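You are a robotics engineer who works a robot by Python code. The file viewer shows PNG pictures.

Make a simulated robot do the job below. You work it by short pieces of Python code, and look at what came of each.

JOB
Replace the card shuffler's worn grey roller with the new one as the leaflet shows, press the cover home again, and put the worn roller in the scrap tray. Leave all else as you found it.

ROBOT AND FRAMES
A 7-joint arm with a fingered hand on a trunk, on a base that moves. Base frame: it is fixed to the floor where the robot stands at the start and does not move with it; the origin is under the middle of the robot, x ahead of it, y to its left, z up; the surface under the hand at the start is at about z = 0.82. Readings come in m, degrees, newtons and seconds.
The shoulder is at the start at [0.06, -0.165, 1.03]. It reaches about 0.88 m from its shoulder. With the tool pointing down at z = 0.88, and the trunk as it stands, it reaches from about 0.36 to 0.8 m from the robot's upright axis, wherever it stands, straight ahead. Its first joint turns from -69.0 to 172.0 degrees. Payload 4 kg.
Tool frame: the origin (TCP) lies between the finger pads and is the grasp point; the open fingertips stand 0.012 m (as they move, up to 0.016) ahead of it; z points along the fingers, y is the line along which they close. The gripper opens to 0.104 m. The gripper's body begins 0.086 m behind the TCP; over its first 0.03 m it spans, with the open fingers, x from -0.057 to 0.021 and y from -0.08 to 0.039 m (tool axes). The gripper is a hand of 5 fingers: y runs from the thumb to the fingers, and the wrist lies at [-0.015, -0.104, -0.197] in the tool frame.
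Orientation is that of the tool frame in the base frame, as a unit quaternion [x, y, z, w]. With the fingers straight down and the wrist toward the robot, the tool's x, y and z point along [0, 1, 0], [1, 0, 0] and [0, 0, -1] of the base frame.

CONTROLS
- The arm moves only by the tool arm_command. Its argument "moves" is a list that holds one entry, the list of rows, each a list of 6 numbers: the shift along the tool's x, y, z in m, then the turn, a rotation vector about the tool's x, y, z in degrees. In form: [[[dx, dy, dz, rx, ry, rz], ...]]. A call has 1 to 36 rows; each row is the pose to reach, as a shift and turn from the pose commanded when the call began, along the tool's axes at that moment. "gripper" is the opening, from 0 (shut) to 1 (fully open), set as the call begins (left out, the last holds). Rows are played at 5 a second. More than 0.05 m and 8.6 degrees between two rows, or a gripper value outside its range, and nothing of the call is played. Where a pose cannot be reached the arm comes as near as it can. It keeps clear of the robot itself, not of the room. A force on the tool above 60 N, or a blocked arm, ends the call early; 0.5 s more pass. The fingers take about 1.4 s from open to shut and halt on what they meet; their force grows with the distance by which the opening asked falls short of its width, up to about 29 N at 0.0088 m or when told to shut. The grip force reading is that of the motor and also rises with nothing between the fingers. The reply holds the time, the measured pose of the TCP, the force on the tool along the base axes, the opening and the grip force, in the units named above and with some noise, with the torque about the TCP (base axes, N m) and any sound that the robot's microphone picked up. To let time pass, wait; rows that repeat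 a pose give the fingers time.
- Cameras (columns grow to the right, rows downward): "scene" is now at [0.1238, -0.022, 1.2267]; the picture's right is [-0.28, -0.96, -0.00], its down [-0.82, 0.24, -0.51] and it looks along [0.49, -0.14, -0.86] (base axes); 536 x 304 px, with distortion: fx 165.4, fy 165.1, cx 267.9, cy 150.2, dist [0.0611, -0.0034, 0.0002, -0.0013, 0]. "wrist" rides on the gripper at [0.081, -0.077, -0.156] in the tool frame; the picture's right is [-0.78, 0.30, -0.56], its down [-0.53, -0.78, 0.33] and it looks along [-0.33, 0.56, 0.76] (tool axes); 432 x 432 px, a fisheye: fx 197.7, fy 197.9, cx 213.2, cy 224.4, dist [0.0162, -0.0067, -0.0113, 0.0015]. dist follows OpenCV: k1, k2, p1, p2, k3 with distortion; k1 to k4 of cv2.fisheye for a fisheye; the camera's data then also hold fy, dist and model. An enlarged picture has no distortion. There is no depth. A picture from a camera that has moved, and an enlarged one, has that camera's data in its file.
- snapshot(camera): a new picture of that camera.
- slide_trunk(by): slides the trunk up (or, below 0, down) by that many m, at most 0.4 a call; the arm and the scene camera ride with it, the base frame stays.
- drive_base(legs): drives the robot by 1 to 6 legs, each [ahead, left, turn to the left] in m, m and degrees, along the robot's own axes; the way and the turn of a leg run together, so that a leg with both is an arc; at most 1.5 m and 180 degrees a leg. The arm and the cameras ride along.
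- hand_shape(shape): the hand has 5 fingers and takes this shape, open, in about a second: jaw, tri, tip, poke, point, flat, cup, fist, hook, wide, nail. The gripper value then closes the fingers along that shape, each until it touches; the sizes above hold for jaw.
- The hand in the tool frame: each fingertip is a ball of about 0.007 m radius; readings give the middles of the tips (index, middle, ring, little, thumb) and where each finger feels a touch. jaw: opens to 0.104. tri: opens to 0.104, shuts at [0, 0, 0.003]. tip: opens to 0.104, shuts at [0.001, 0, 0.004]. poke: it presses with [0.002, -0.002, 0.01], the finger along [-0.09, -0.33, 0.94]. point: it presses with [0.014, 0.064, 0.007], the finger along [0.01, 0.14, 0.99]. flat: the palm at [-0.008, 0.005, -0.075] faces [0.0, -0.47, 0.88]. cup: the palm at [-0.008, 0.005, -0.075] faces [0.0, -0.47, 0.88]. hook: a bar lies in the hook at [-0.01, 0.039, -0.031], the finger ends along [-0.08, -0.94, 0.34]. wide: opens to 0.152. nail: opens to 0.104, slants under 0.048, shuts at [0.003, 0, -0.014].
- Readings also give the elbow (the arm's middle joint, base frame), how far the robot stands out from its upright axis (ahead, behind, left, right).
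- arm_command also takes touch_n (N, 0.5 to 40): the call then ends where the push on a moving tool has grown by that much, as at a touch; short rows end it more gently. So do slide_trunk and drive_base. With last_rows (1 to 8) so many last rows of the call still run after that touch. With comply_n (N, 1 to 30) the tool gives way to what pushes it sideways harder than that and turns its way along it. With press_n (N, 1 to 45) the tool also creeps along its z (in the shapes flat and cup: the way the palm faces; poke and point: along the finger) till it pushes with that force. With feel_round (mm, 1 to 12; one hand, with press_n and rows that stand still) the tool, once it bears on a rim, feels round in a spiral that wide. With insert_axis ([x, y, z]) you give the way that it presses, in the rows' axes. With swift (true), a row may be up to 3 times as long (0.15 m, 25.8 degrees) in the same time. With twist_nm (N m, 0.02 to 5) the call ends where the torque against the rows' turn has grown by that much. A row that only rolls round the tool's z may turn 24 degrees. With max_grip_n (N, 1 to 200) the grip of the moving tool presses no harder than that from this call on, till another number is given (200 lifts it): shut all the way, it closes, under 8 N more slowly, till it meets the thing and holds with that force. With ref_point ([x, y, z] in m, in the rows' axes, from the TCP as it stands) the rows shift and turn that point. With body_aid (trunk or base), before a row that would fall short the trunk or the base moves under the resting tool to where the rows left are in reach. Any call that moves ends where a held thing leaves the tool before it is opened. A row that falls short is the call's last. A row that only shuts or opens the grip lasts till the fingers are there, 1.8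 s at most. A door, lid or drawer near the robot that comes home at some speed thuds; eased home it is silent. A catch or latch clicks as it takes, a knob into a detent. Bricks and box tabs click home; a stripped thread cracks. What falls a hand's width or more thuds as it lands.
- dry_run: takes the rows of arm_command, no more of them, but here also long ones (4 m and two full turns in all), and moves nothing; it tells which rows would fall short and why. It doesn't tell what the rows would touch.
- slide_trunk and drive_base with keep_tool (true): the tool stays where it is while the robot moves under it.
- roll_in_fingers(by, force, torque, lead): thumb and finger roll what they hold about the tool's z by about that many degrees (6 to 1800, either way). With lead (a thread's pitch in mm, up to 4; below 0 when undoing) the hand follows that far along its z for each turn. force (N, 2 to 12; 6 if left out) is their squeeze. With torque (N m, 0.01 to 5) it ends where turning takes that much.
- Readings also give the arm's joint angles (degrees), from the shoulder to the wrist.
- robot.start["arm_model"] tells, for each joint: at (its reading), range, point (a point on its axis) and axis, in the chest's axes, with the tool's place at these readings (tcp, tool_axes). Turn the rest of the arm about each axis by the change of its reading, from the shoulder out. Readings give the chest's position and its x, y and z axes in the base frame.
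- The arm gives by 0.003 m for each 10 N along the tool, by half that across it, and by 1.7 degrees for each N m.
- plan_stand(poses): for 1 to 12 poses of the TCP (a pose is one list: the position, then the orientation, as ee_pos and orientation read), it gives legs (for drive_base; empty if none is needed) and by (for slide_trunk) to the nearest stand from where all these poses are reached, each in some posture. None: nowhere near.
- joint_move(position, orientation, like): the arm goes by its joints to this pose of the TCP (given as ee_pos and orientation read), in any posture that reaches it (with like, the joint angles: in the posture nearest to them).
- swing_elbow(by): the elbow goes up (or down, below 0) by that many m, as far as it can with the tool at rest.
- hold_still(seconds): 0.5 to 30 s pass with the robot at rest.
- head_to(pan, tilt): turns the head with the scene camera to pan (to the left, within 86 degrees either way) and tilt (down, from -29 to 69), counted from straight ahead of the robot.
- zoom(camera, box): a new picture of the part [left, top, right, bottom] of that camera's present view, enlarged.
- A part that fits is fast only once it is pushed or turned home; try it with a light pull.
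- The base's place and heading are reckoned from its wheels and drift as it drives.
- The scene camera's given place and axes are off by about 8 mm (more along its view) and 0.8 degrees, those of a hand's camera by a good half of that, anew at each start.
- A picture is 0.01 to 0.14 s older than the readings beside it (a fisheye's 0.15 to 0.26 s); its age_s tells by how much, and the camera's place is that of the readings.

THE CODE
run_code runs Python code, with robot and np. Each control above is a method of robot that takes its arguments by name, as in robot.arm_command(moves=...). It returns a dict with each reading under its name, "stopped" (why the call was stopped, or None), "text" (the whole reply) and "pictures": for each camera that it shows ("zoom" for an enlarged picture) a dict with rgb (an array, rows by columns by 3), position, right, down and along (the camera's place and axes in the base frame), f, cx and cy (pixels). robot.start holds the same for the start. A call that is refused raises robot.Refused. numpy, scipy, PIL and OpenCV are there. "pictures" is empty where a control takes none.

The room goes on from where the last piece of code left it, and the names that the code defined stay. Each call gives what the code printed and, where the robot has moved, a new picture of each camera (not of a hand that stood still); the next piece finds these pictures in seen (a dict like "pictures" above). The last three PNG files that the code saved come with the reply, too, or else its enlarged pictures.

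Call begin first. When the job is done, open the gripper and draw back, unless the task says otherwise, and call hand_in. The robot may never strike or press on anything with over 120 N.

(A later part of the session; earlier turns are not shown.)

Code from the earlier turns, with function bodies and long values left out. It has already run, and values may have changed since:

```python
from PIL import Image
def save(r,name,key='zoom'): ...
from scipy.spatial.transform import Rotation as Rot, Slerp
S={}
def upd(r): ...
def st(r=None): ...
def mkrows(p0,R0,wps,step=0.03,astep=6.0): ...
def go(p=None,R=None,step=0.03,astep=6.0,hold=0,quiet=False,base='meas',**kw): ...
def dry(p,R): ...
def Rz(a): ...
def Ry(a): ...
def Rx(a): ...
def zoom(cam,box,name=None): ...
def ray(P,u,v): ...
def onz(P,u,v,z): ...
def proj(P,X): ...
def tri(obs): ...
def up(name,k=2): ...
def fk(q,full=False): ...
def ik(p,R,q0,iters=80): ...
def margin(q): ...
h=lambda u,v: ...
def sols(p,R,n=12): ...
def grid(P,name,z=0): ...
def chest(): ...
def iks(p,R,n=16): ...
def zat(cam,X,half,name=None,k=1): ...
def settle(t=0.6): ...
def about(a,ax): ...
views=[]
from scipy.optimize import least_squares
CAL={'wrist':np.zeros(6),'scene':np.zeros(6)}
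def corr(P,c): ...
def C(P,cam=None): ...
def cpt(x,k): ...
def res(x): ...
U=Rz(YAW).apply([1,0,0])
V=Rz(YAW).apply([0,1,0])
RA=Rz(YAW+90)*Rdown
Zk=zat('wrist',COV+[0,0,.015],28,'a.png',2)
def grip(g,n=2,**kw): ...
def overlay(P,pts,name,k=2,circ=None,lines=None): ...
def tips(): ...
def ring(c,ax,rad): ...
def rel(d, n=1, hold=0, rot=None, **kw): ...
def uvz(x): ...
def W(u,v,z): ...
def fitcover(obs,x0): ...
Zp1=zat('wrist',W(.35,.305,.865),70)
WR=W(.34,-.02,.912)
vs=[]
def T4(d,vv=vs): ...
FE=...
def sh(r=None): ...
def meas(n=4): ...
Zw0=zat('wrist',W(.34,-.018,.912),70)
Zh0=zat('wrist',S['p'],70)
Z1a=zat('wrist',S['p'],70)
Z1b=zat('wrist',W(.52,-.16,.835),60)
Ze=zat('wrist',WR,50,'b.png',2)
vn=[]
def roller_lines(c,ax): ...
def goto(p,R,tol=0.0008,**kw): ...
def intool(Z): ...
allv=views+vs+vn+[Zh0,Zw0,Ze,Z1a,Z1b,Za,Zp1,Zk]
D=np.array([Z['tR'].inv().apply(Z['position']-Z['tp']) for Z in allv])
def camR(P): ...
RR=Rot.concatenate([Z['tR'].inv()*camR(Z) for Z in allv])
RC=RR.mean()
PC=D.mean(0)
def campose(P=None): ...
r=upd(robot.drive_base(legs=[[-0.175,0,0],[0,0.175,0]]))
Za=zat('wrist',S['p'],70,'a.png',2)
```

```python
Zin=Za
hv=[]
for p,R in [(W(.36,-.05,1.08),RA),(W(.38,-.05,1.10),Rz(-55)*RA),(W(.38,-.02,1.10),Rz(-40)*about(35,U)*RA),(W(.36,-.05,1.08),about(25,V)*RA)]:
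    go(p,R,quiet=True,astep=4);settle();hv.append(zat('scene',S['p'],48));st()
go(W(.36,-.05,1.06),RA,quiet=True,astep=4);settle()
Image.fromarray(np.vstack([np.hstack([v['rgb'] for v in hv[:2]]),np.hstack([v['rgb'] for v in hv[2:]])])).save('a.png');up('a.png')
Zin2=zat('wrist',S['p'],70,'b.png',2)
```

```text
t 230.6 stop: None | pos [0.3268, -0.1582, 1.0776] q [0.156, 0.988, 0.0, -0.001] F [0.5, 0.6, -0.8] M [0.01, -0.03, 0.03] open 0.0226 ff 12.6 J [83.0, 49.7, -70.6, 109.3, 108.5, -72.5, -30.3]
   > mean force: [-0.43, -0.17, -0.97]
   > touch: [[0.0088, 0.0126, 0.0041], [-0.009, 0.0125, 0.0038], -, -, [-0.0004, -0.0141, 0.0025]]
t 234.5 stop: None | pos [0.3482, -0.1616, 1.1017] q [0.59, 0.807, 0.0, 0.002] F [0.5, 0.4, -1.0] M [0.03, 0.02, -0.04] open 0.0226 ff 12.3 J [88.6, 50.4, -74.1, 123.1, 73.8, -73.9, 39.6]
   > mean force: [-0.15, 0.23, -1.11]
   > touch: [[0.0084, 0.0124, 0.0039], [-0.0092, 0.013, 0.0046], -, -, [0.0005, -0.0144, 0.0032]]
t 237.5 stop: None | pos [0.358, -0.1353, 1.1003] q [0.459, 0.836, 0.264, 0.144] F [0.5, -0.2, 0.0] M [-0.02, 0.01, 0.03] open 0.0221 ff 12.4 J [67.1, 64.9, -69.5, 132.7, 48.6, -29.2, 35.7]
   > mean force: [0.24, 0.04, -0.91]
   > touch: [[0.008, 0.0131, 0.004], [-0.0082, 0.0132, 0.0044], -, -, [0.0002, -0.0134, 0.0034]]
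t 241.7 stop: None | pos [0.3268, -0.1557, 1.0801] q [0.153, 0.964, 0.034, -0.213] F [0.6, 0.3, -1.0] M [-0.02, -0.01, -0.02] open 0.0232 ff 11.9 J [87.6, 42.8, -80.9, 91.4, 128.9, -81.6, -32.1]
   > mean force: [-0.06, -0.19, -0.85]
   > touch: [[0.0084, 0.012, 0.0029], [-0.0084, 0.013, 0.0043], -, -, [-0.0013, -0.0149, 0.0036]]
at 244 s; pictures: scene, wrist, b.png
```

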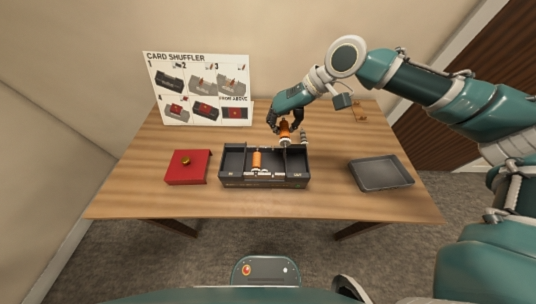

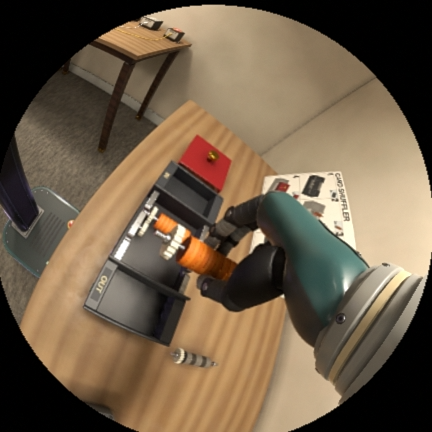

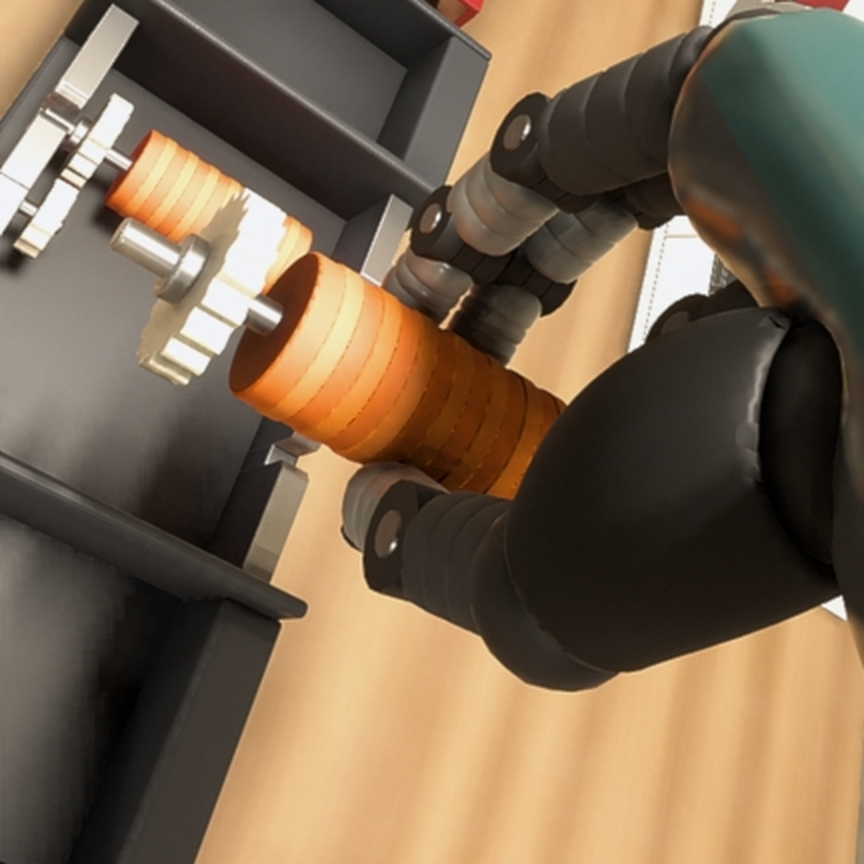

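View /workdir/runs/start0/a.png

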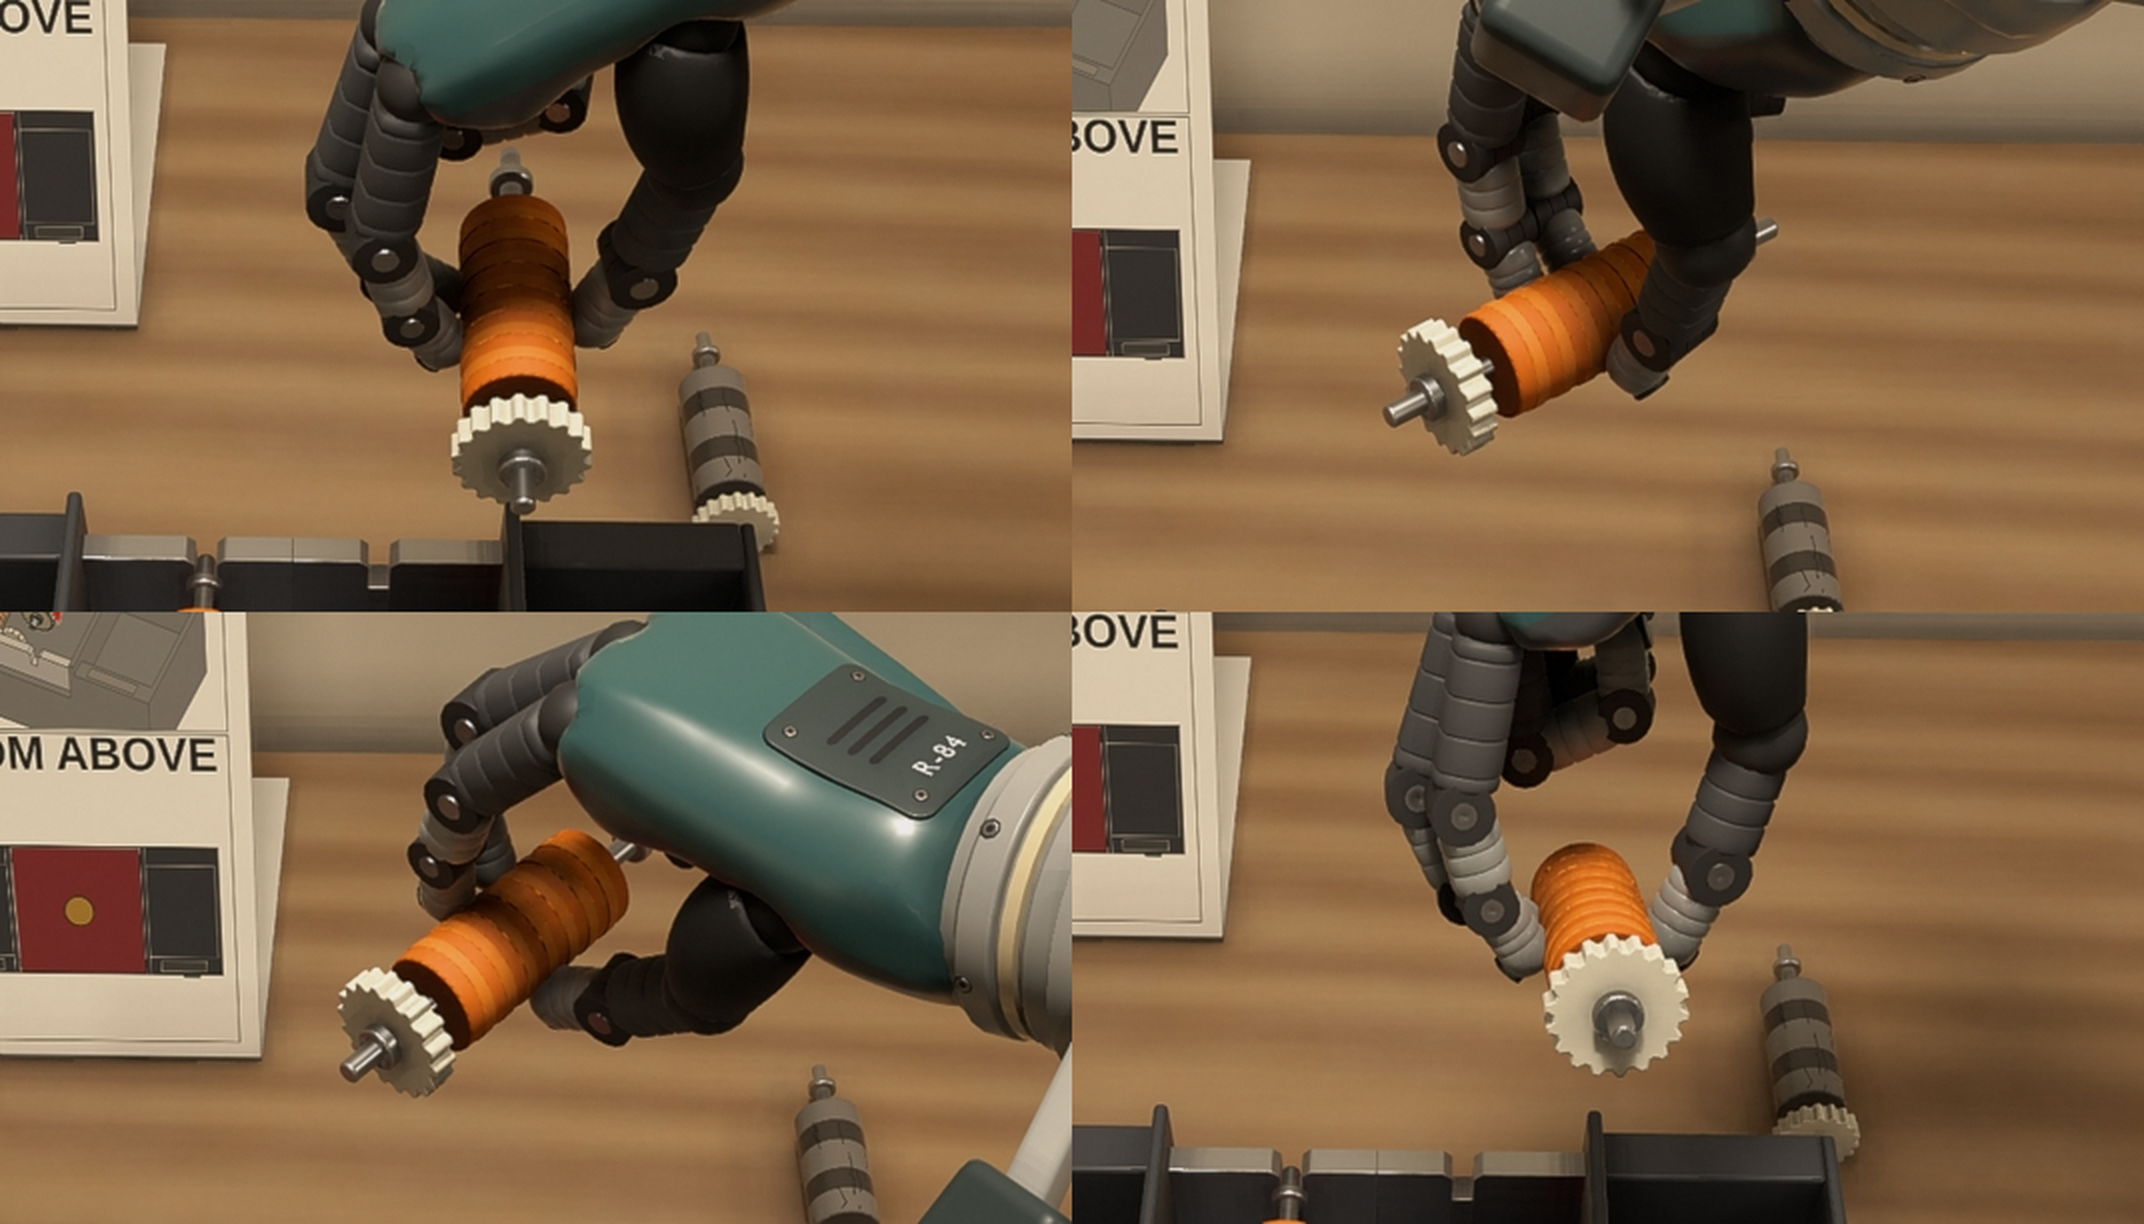

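```python
def camtool(Z):
    # wrist picture in tool frame, free of reading noise
    Q=dict(Z);Q['position']=PC.copy();M=RC.as_matrix();Q['right'],Q['down'],Q['along']=M.T
    return corr(Q,CAL['wrist'])
SS={'fe':-.0600,'fc':-.0495,'rf':-.031,'rc':.0495,'re':.060}
oh={0:{'fe':(523,506),'fc':(522,468),'rc':(511,183),'re':(509,156)},1:{'fe':(1391,414),'fc':(1431,397),'re':(1771,227)},2:{'fe':(350,1072),'fc':(381,1046)},3:{'fe':(1625,1036),'fc':(1620,1015)}}
ow={'fe':(121,233),'fc':(181,269),'rf':(273,321)}
def rp(x,k):
    a=np.array([-1,x[3],x[4]]);a/=np.linalg.norm(a);return x[:3]+SS[k]*a
def rs2(x):
    o=[]
    for i,d in oh.items():
        P=corr(hv[i],x[5:11])
        for k,(u,v) in d.items(): o+=list(proj(P,hv[i]['tp']+x[11+3*i:14+3*i]+hv[i]['tR'].apply(rp(x,k)))-h(u-1072*(i%2),v-612*(i//2)))
    Pw=camtool(Zin2)
    for k,p in ow.items(): o+=list((proj(Pw,rp(x,k))-h(*p))/3)
    return np.r_[o,(x[5:8]-CAL['scene'][:3])/.005,(x[8:11]-CAL['scene'][3:])/np.radians(.6),x[11:]/.0009]
g=least_squares(rs2,np.r_[0,0,.003,0,0,CAL['scene'],np.zeros(12)],x_scale=.003)
RX=g.x[:5];print(RX[:3],np.degrees(RX[3:]),g.x[5:11]);print(np.round(g.fun,1));print(np.sqrt(np.diag(np.linalg.inv(g.jac.T@g.jac)))[:5])
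Pw=camtool(Zin2);a=np.array([-1,RX[3],RX[4]]);a/=np.linalg.norm(a)
overlay(Pw,[],'c.png',2,None,roller_lines(RX[:3],a))
v2=[]
for p,R in [(W(.42,-.06,1.02),RA),(W(.43,.04,1.01),about(-22,U)*about(15,V)*RA),(W(.43,-.03,1.02),Rz(-35)*about(-15,U)*RA),(W(.40,-.09,1.0),Rz(5)*RA)]:
    go(p,R,quiet=True,astep=4);settle();v2.append(zat('wrist',WR,50))
for i,n in enumerate('ab'):
    Image.fromarray(np.hstack([v['rgb'] for v in v2[2*i:2*i+2]])).resize((1728,864),Image.LANCZOS).save(n+'2.png')
```

```text
[ 0.0007 -0.0012  0.0006] [-0.6377  0.1512] [ 0.0008 -0.0038 -0.0025 -0.0025  0.0081  0.0018]
[ 0.7 -0.4  0.4  1.2 -0.4 -0.3  0.1 -0.2  1.   0.3 -1.2 -0.   0.1  0.3  0.8 -0.7 -0.2  0.3 -1.  -0.6 -0.2  0.2  0.  -0.  -0.6 -0.3 -0.3  0.5  0.2 -0.   0.7
 -0.1  0.4  0.1  1.1  1.4  0.2  0.6 -0.4  0.7 -0.3  1.3 -0.5 -1.5 -2.2 -0.2]
[0.0006 0.0007 0.0014 0.0094 0.0098]
at 255 s; pictures: scene, wrist, c.png, a2.png, b2.png
```

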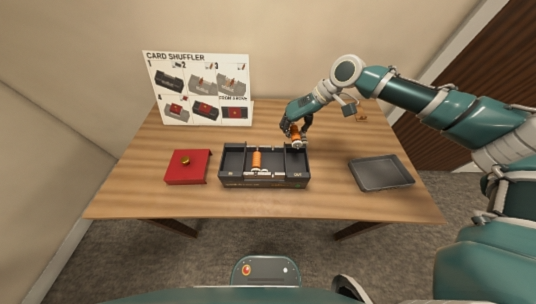

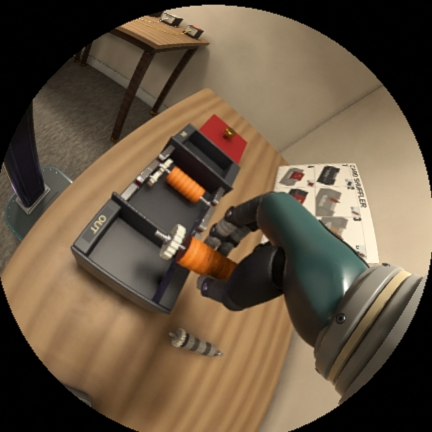

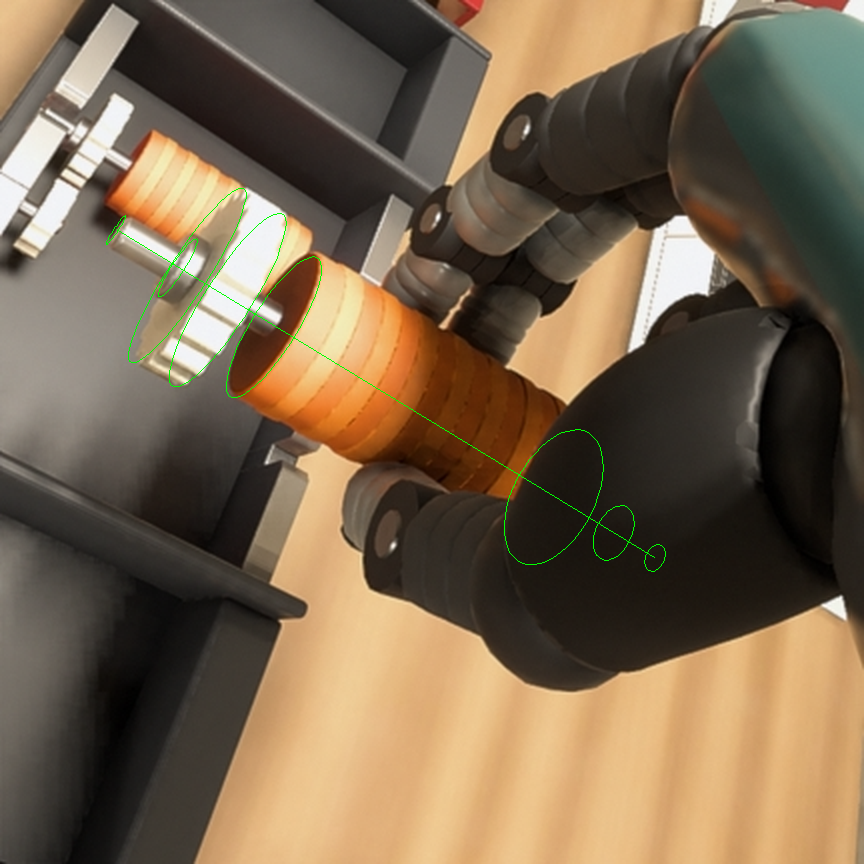

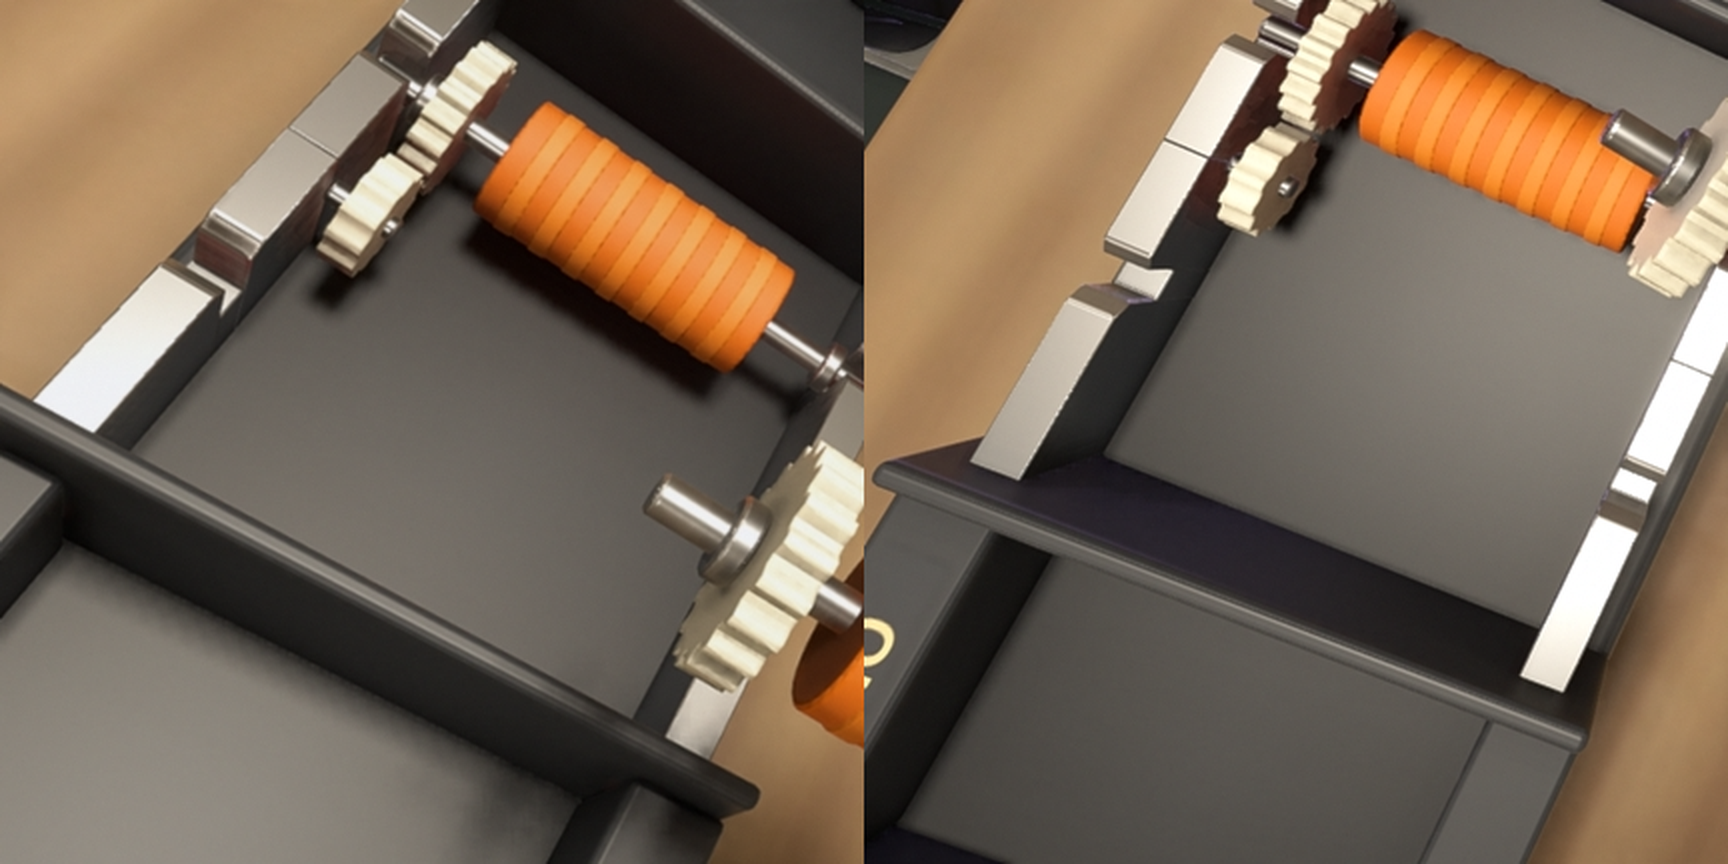

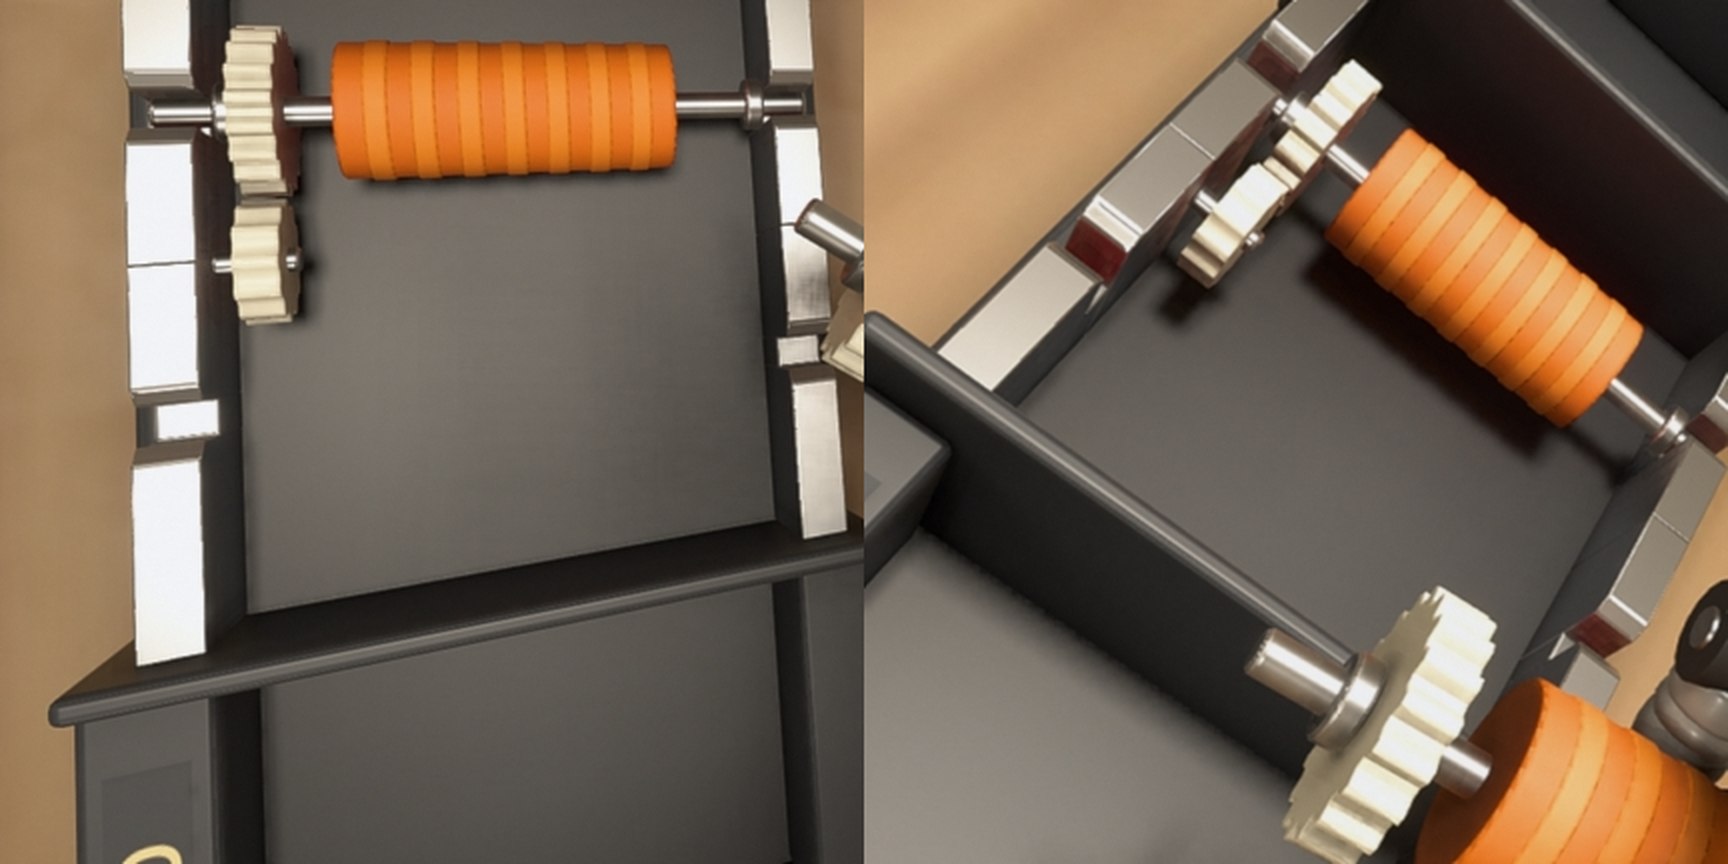

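```python
F2={'fw_out':{0:(289,128),1:(1164,141),2:(128,265),3:(1171,125)},'fw_in':{0:(334,155),1:(1207,156),2:(196,261),3:(1213,159)},
'rw_in':{1:(1672,360),2:(782,224),3:(1654,515)},'rw_out':{1:(1711,374),3:(1689,541)},
'fw_Rend_in':{1:(1021,479),2:(205,652)},'fw_Rend_out':{1:(971,461),2:(136,665)},'rw_Rend_in':{1:(1521,677),2:(803,538)},'rw_Rend_out':{1:(1565,691),2:(846,531)}}
F1={k:dict(FE[k]) for k in ['fw_out','fw_in','rw_in','rw_out','fw_Rend_in','rw_Rend_in']};del F1['fw_Rend_in'][3]
def mp(k,s):
    a=(s[0] if k.endswith('in') else s[1])*(-1 if k[0]=='f' else 1);return np.array([a,-s[2] if 'Rend' in k else 0,0])
def rs3(x):
    o=[]
    for j,(F,vv) in enumerate([(F1,vs),(F2,v2)]):
        m=x[4*j:4*j+4]
        for k,d in F.items():
            for i,(u,v) in d.items():
                X=W(*(m[:3]+Rz(m[3]).apply(mp(k,x[8:11]))))+x[11+12*j+3*i:14+12*j+3*i]
                o+=list((proj(C(vv[i]),X)-h(u-864*(i%2),v))/0.7)
    return np.r_[o,x[11:]/.0008,(x[2]-x[6])/.0003]
g=least_squares(rs3,np.r_[.34,.01,.923,0,.34,.01,.923,0,.0525,.0617,.069,np.zeros(24)],x_scale=np.r_[[.001,.001,.001,.3]*2,[.001]*27])
print(g.x[:11]);print(np.round(g.fun,1));print(np.sqrt(np.diag(np.linalg.inv(g.jac.T@g.jac)))[:11])
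M1=g.x[:4].copy();M2=g.x[4:8].copy();MS=g.x[8:11].copy()
P=dict(C(v2[2]));P['position']=P['position']-g.x[11+12+6:14+12+6]
def tom(X,m=None):
    m=M2 if m is None else m
    return Rz(-m[3]).apply(uvz(X)-m[:3])
for dz in (-.012,-.014,-.016):
  print(dz,[np.round(tom(onz(P,*h(*a),M2[2]+dz))[:2]*1000,1) for a in [(157,406),(218,401),(218,433),(158,438),(779,339),(818,336),(818,362),(779,366)]])
print([np.round(tom(onz(P,*h(*a),M2[2]))[:2]*1000,1) for a in [(131,388),(197,384),(134,466),(201,459),(789,321),(830,317),(792,383),(834,379)]])
```

```text
[ 0.34    0.0106  0.923  -0.0762  0.342   0.0111  0.9231  0.0219  0.0524  0.0615  0.0696]
[-0.6 -0.5 -0.8 -0.9  1.3 -0.5 -1.1  0.9 -0.   1.3  0.7  1.6 -0.6 -0.5  0.2  0.  -0.5 -1.5  1.4 -0.9  0.7  0.9  0.1 -1.4  1.1  1.2  0.   0.8 -1.2  0.   1.3
  0.1 -1.  -0.3 -0.4 -0.5 -0.  -0.7 -0.   1.1 -0.8 -1.   0.6 -1.3  0.9  0.3 -0.4 -0.   0.9  1.2  0.7  1.3 -1.3  0.3  0.6  0.6  0.6 -0.8  0.2  0.3 -0.  -1.
  0.3  1.1 -0.4  0.2 -1.6  0.5 -0.9 -0.   0.6  0.3  0.7 -0.3  0.5 -1.4  0.7  0.2 -1.3  0.2 -0.3 -0.4 -0.   1.7  0.1  0.1 -0.9 -0.9  0.3  0.3  0.8 -0.3 -1.
 -1.  -0.3  0.4  0.1 -0.8 -0.6  0.3  0.5  0.9  0.1  0.6 -0.7  0.5 -0.4]
[0.0004 0.0005 0.0009 0.0566 0.0004 0.0005 0.0009 0.0565 0.0002 0.0002 0.0003]
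-0.012 [array([-60.8, -25.8]), array([-51.7, -26.1]), array([-51.9, -32.1]), array([-60.7, -31.7]), array([ 52.1, -25.8]), array([ 61. , -26.1]), array([ 60.6, -32.2]), array([ 51.7, -32. ])]
-0.014 [array([-61.2, -25.8]), array([-52.1, -26.1]), array([-52.2, -32.2]), array([-61.2, -31.8]), array([ 52.4, -25.9]), array([ 61.5, -26.2]), array([ 61. , -32.3]), array([ 52. , -32.1])]
-0.016 [array([-61.7, -25.8]), array([-52.5, -26.2]), array([-52.6, -32.3]), array([-61.6, -31.9]), array([ 52.8, -25.9]), array([ 61.9, -26.2]), array([ 61.4, -32.4]), array([ 52.4, -32.2])]
[array([-61.6, -21.8]), array([-52.4, -22.3]), array([-61.4, -35.5]), array([-52.1, -35.8]), array([ 52.4, -21.8]), array([ 61.5, -21.8]), array([ 52.1, -35.6]), array([ 61.4, -35.8])]
at 255 s; pictures: none, as the robot has not moved
```

```python
def mw(a,b,z,m=None):
    m=M2 if m is None else m
    return W(*(m[:3]+Rz(m[3]).apply([a,b,0])))*[1,1,0]+[0,0,z]
RAX=np.array([-1,RX[3],RX[4]]);RAX/=np.linalg.norm(RAX)
R0=about(-2,U)*RA
cur=R0.apply(RAX);tgt=Rz(M2[3]).apply(U);RI=Rot.from_rotvec(np.cross(cur,tgt))*R0
SEAT=mw(0,-.029,.911)
TP=SEAT-RI.apply(RX[:3]);print(uvz(TP))
def est():
    p,R=campose();S['p']=(np.array(S['r']['ee_pos'])+p)/2;return S['p']
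go(TP+[0,0,.07],RI,quiet=True,hold=2);e1=est()-[0,0,.07]
acc=[]
for dz in (.06,.05,.045,.04):
    rel([0,0,dz-(acc[-1][0] if acc else .07)],n=2,hold=2);acc.append((dz,est()-[0,0,dz]))
E=np.array([a[1] for a in acc]);print((np.array([uvz(e-TP) for e in E])*1000).round(1))
rel(TP-E.mean(0)+[0,0,-.018],n=6,hold=2,touch_n=2);sh();print(uvz(est()-TP))
def machine_lines(m=None):
    m=M2 if m is None else m
    L=[];t=m[2]
    for a in (-.0615,-.0524,.0524,.0615):
        L.append([mw(a,b,z,m) for b,z in [(-.0696,t),(-.0358,t),(-.0321,t-.004),(-.0321,t-.015),(-.0259,t-.015),(-.0259,t-.004),(-.0222,t),(0,t),(.0222,t)]])
    L+=[[mw(-.0615,0,t,m),mw(-.0524,0,t,m)],[mw(.0615,0,t,m),mw(.0524,0,t,m)]]
    return L
Za=zat('wrist',mw(-.045,-.025,.925),42,'a.png',2);Zb=zat('scene',mw(0,-.02,.92),45,'b.png',2)
overlay(C(Za),[],'c.png',2,None,machine_lines())
```

```text
[ 0.3427 -0.0167  0.9116]
[[ 0.3  0.3  1.7]
 [-0.1  0.7  0.8]
 [ 0.8  2.6 -0.1]
 [-0.7  1.4 -0.2]]
t 262.8 uvz [ 0.3433 -0.0168  0.9319] rot [-2.3 -0.6  0.9] F [-0.3  0.5 -0.3] Fm [-0.1  0.3 -1. ] M [0.   0.   0.02] open 0.0232 ff 12.1
   > touch: [[0.0081, 0.0132, 0.0031], [-0.0088, 0.0125, 0.0041], -, -, [0.0002, -0.0141, 0.0033]]
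[ 0.0005 -0.0003  0.0208]
at 263 s; pictures: scene, wrist, a.png, b.png, c.png
```

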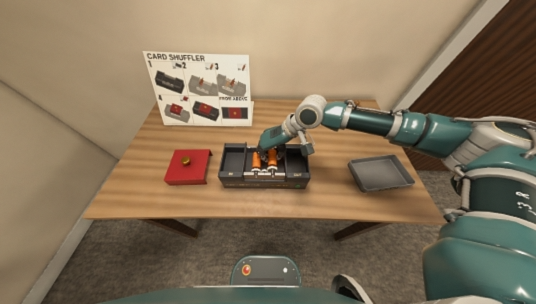

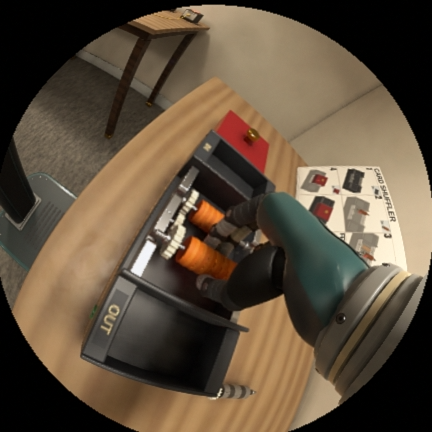

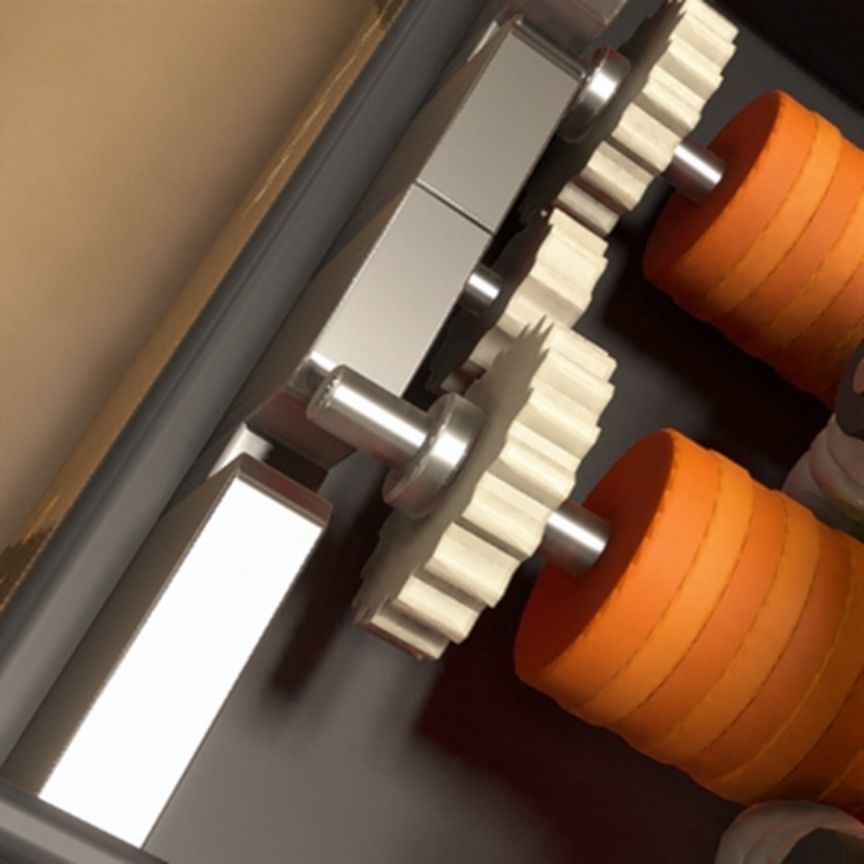

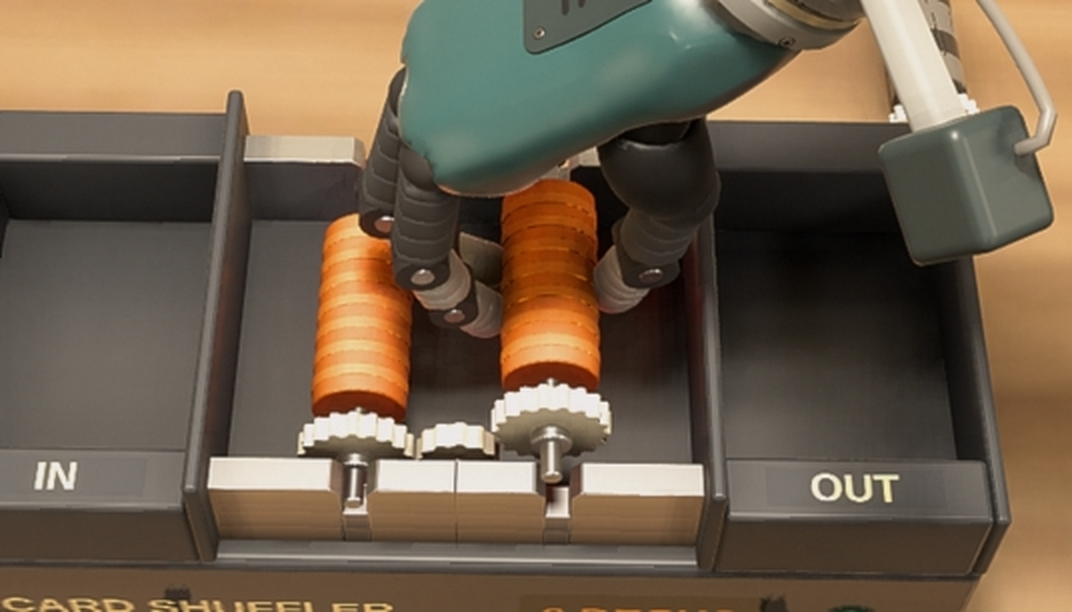

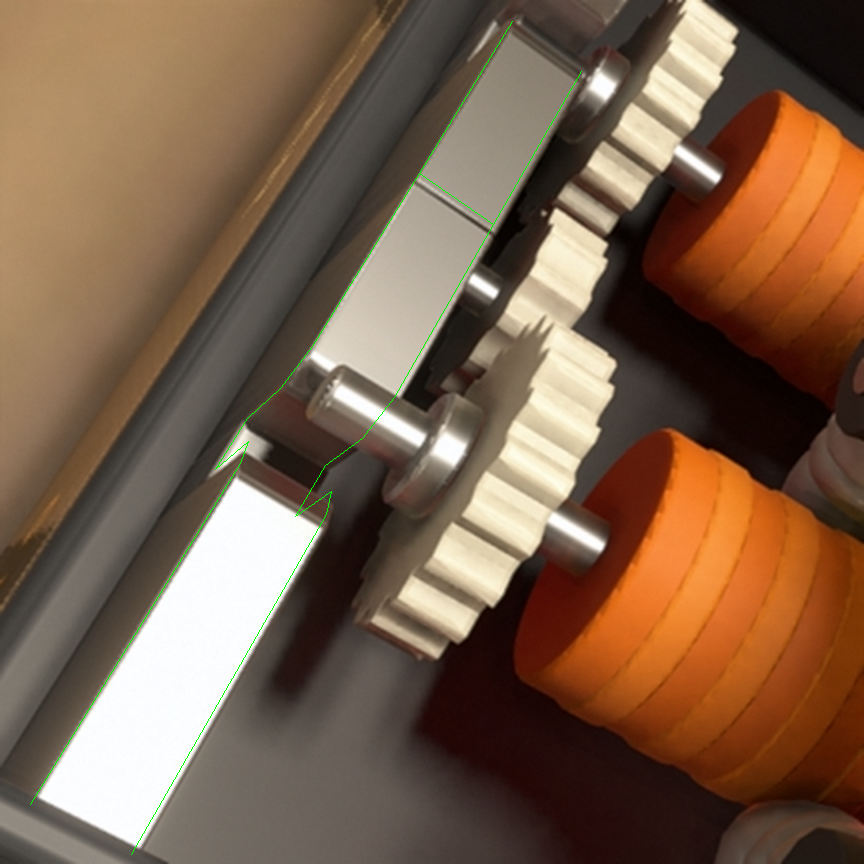

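```python
P=C(Za)
for z in (.930,.932,.934):
    print(z,'end',(tom(onz(P,*h(326,393),z))*1000).round(1),'collar face',(tom(onz(P,*h(417,453),z))*1000).round(1),'rub',(tom(onz(P,*h(594,549),z))*1000).round(1))
# scene camera: refit on the wall tops in this picture
osc=[((-.0615,0),(455,490)),((-.0524,0),(457,460)),((-.0615,-.0696),(703,493)),((-.0524,-.0696),(701,464)),((-.0615,.0696),(208,488)),((-.0524,.0696),(213,458)),((.0524,.0696),(244,160)),((.0615,.0696),(246,135))]
g=least_squares(lambda c:np.r_[np.concatenate([proj(corr(Zb,c),mw(*ab,M2[2]))-h(*p) for ab,p in osc])/.5,(c[:3]-CAL['scene'][:3])/.004,(c[3:]-CAL['scene'][3:])/np.radians(.5)],CAL['scene'],x_scale=.005);print(g.x,g.fun.round(1))
Ps=corr(Zb,g.x)
X,e=tri([(P,*h(326,393)),(Ps,*h(551,477))]);print('end tri',(tom(X)*1000).round(1),e)
for z in (.930,.932,.934): print(z,(tom(onz(Ps,*h(551,477),z))*1000).round(1),(tom(onz(Ps,*h(549,205),z))*1000).round(1))
```

```text
0.93 end [-59.1 -28.5   6.9] collar face [-49.2 -28.8   6.9] rub [-29.7 -27.7   6.9]
0.932 end [-59.4 -29.4   8.9] collar face [-49.6 -29.7   8.9] rub [-30.3 -28.6   8.9]
0.934 end [-59.6 -30.2  10.9] collar face [-50.  -30.5  10.9] rub [-31.  -29.4  10.9]
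[ 0.0004 -0.0039 -0.0035 -0.0026  0.0036  0.0012] [ 0.6  0.  -0.6  1.  -0.3 -0.1  0.2 -0.2  1.  -0.8 -0.9  0.2 -0.3 -0.8  0.2  0.9  0.1 -0.   0.6 -0.1 -0.   0.1]
end tri [-58.5 -26.8   2.9] [0.0, 0.0]
0.93 [-60.6 -26.7   6.9] [ 31.4 -26.3   6.9]
0.932 [-61.6 -26.7   8.9] [ 30.  -26.3   8.9]
0.934 [-62.6 -26.6  10.9] [ 28.7 -26.2  10.9]
at 263 s; pictures: none, as the robot has not moved
```

```python
rel(W(-.0006,-.0016,0),hold=2);sh()
for i in range(4):
    r=rel([0,0,-.0025],n=2,hold=2,touch_n=2.5);sh()
    if r['stopped'] or r['mean force'][2]>1.0: break
Za=zat('wrist',mw(-.045,-.025,.92),42,'a.png',2);Zb=zat('scene',mw(0,-.02,.92),45,'b.png',2)
```

```text
t 263.5 uvz [ 0.3433 -0.0169  0.9336] rot [-2.3 -0.6  0.9] F [-0.4  0.5 -0.1] Fm [-0.2 -0.  -1.1] M [0.02 0.01 0.01] open 0.0232 ff 11.8
   > touch: [[0.0082, 0.0132, 0.0032], [-0.0093, 0.0137, 0.0048], -, -, [0.0008, -0.0146, 0.0031]]
t 264.5 uvz [ 0.3428 -0.0179  0.9312] rot [-2.3 -0.6  0.9] F [-0.9 -0.5 -0.5] Fm [-0.1 -0.  -0.8] M [ 0.02 -0.02  0.  ] open 0.0232 ff 11.9
   > touch: [[0.008, 0.0132, 0.0034], [-0.0095, 0.0126, 0.004], -, -, [-0.0002, -0.0143, 0.0032]]
t 265.5 uvz [ 0.342  -0.0192  0.9279] rot [-2.3 -0.6  0.9] F [-0.3  0.1 -1.3] Fm [-0.2 -0.2 -1.1] M [-0.   -0.02 -0.01] open 0.0232 ff 11.7
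   > touch: [[0.0085, 0.0126, 0.0025], [-0.0091, 0.0136, 0.0041], -, -, [-0.0003, -0.0141, 0.0028]]
t 266.5 uvz [ 0.3429 -0.0188  0.9259] rot [-2.2 -0.5  0.9] F [-0.2 -0.6 -1.2] Fm [-0.8  0.3 -0.4] M [-0.02  0.    0.03] open 0.0232 ff 12.2
   > touch: [[0.0081, 0.0125, 0.0032], [-0.0093, 0.0128, 0.0038], -, -, [-0.0001, -0.0137, 0.0031]]
t 267.5 uvz [ 0.3421 -0.0179  0.9241] rot [-2.3 -0.6  0.9] F [-0.8 -0.8 -0.1] Fm [-1.  -0.1  0.3] M [ 0.02 -0.02  0.06] open 0.0232 ff 12.2
   > touch: [[0.0076, 0.0129, 0.0029], [-0.0083, 0.0122, 0.005], -, -, [0.0009, -0.0139, 0.0024]]
at 268 s; pictures: scene, wrist, a.png, b.png
```

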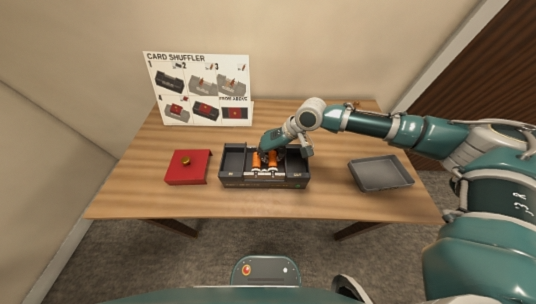

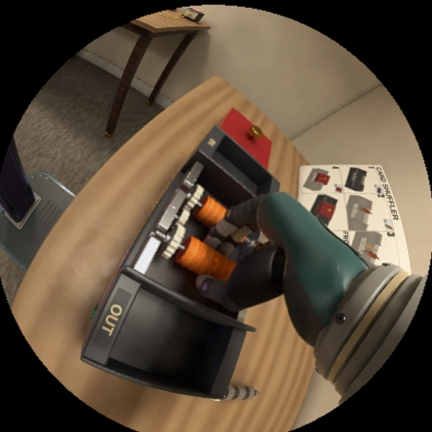

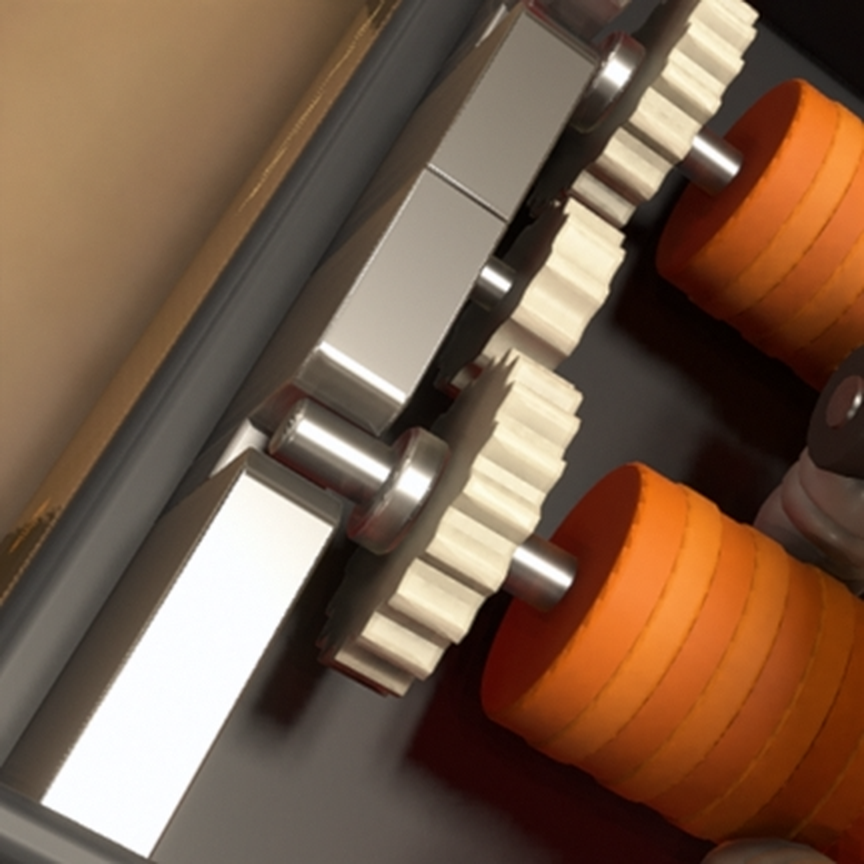

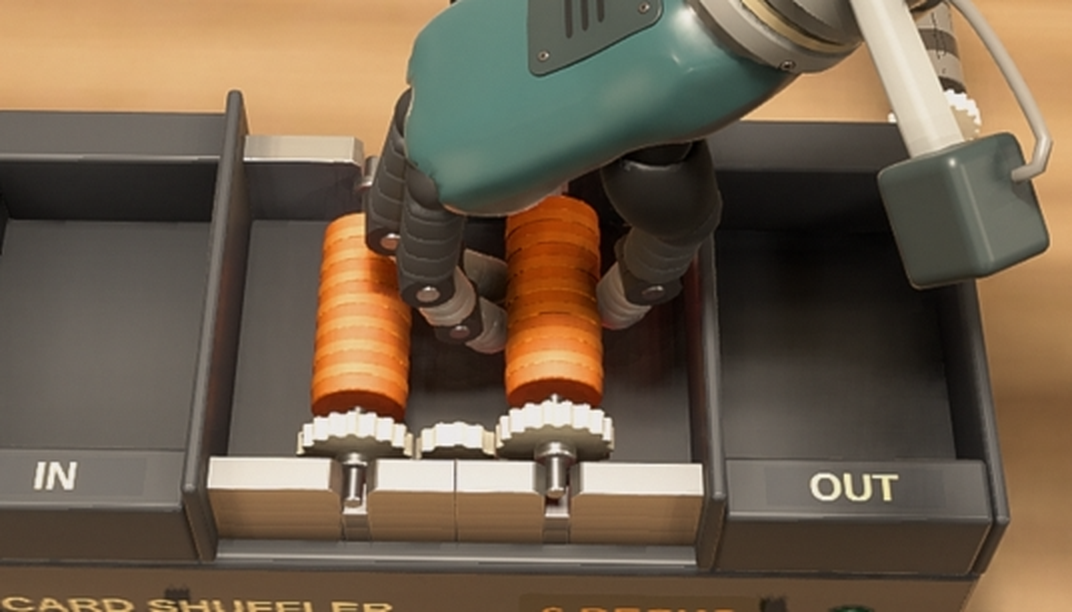

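```python
rel(W(-.0009,0,0),hold=4);sh()
for i in range(3):
    r=rel([0,0,-.0015],n=1,hold=4,touch_n=2.5);sh()
    if r['stopped'] or r['mean force'][2]>1.0: break
Za=zat('wrist',mw(-.045,-.025,.92),42,'a.png',2);Zb=zat('scene',mw(0,-.02,.92),45,'b.png',2)
```

```text
t 268.6 uvz [ 0.3412 -0.0185  0.9242] rot [-2.3 -0.6  0.9] F [ 0.7 -0.1 -0.1] Fm [ 0.6 -0.6 -0.5] M [ 0.03 -0.    0.  ] open 0.0232 ff 12.5
   > touch: [[0.0081, 0.0132, 0.0025], [-0.0086, 0.0132, 0.0043], -, -, [-0.0002, -0.0136, 0.0029]]
t 269.8 uvz [ 0.3412 -0.0187  0.9238] rot [-2.3 -0.6  0.9] F [-0.  -0.5  0.3] Fm [-0.1 -0.4 -0.1] M [ 0.01 -0.01  0.01] open 0.0225 ff 12.5
   > touch: [[0.0075, 0.0136, 0.004], [-0.0091, 0.0127, 0.0042], -, -, [-0.0013, -0.0137, 0.0022]]
t 271.0 uvz [ 0.3419 -0.0187  0.9208] rot [-2.3 -0.6  0.9] F [ 0.4 -1.7  0.9] Fm [ 0.8 -1.6  0.5] M [-0.01  0.01  0.01] open 0.0226 ff 11.6
   > touch: [[0.0078, 0.0129, 0.0047], [-0.0083, 0.013, 0.0042], -, -, [0.0, -0.014, 0.0033]]
t 272.2 uvz [ 0.3417 -0.0169  0.9207] rot [-2.3 -0.6  0.9] F [ 1.1 -2.2  1.3] Fm [-0.1 -2.5  1.2] M [0.01 0.01 0.02] open 0.0225 ff 12.4
   > touch: [[0.0075, 0.0127, 0.0038], [-0.0091, 0.0136, 0.0037], -, -, [0.0002, -0.0149, 0.0026]]
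at 272 s; pictures: scene, wrist, a.png, b.png
```

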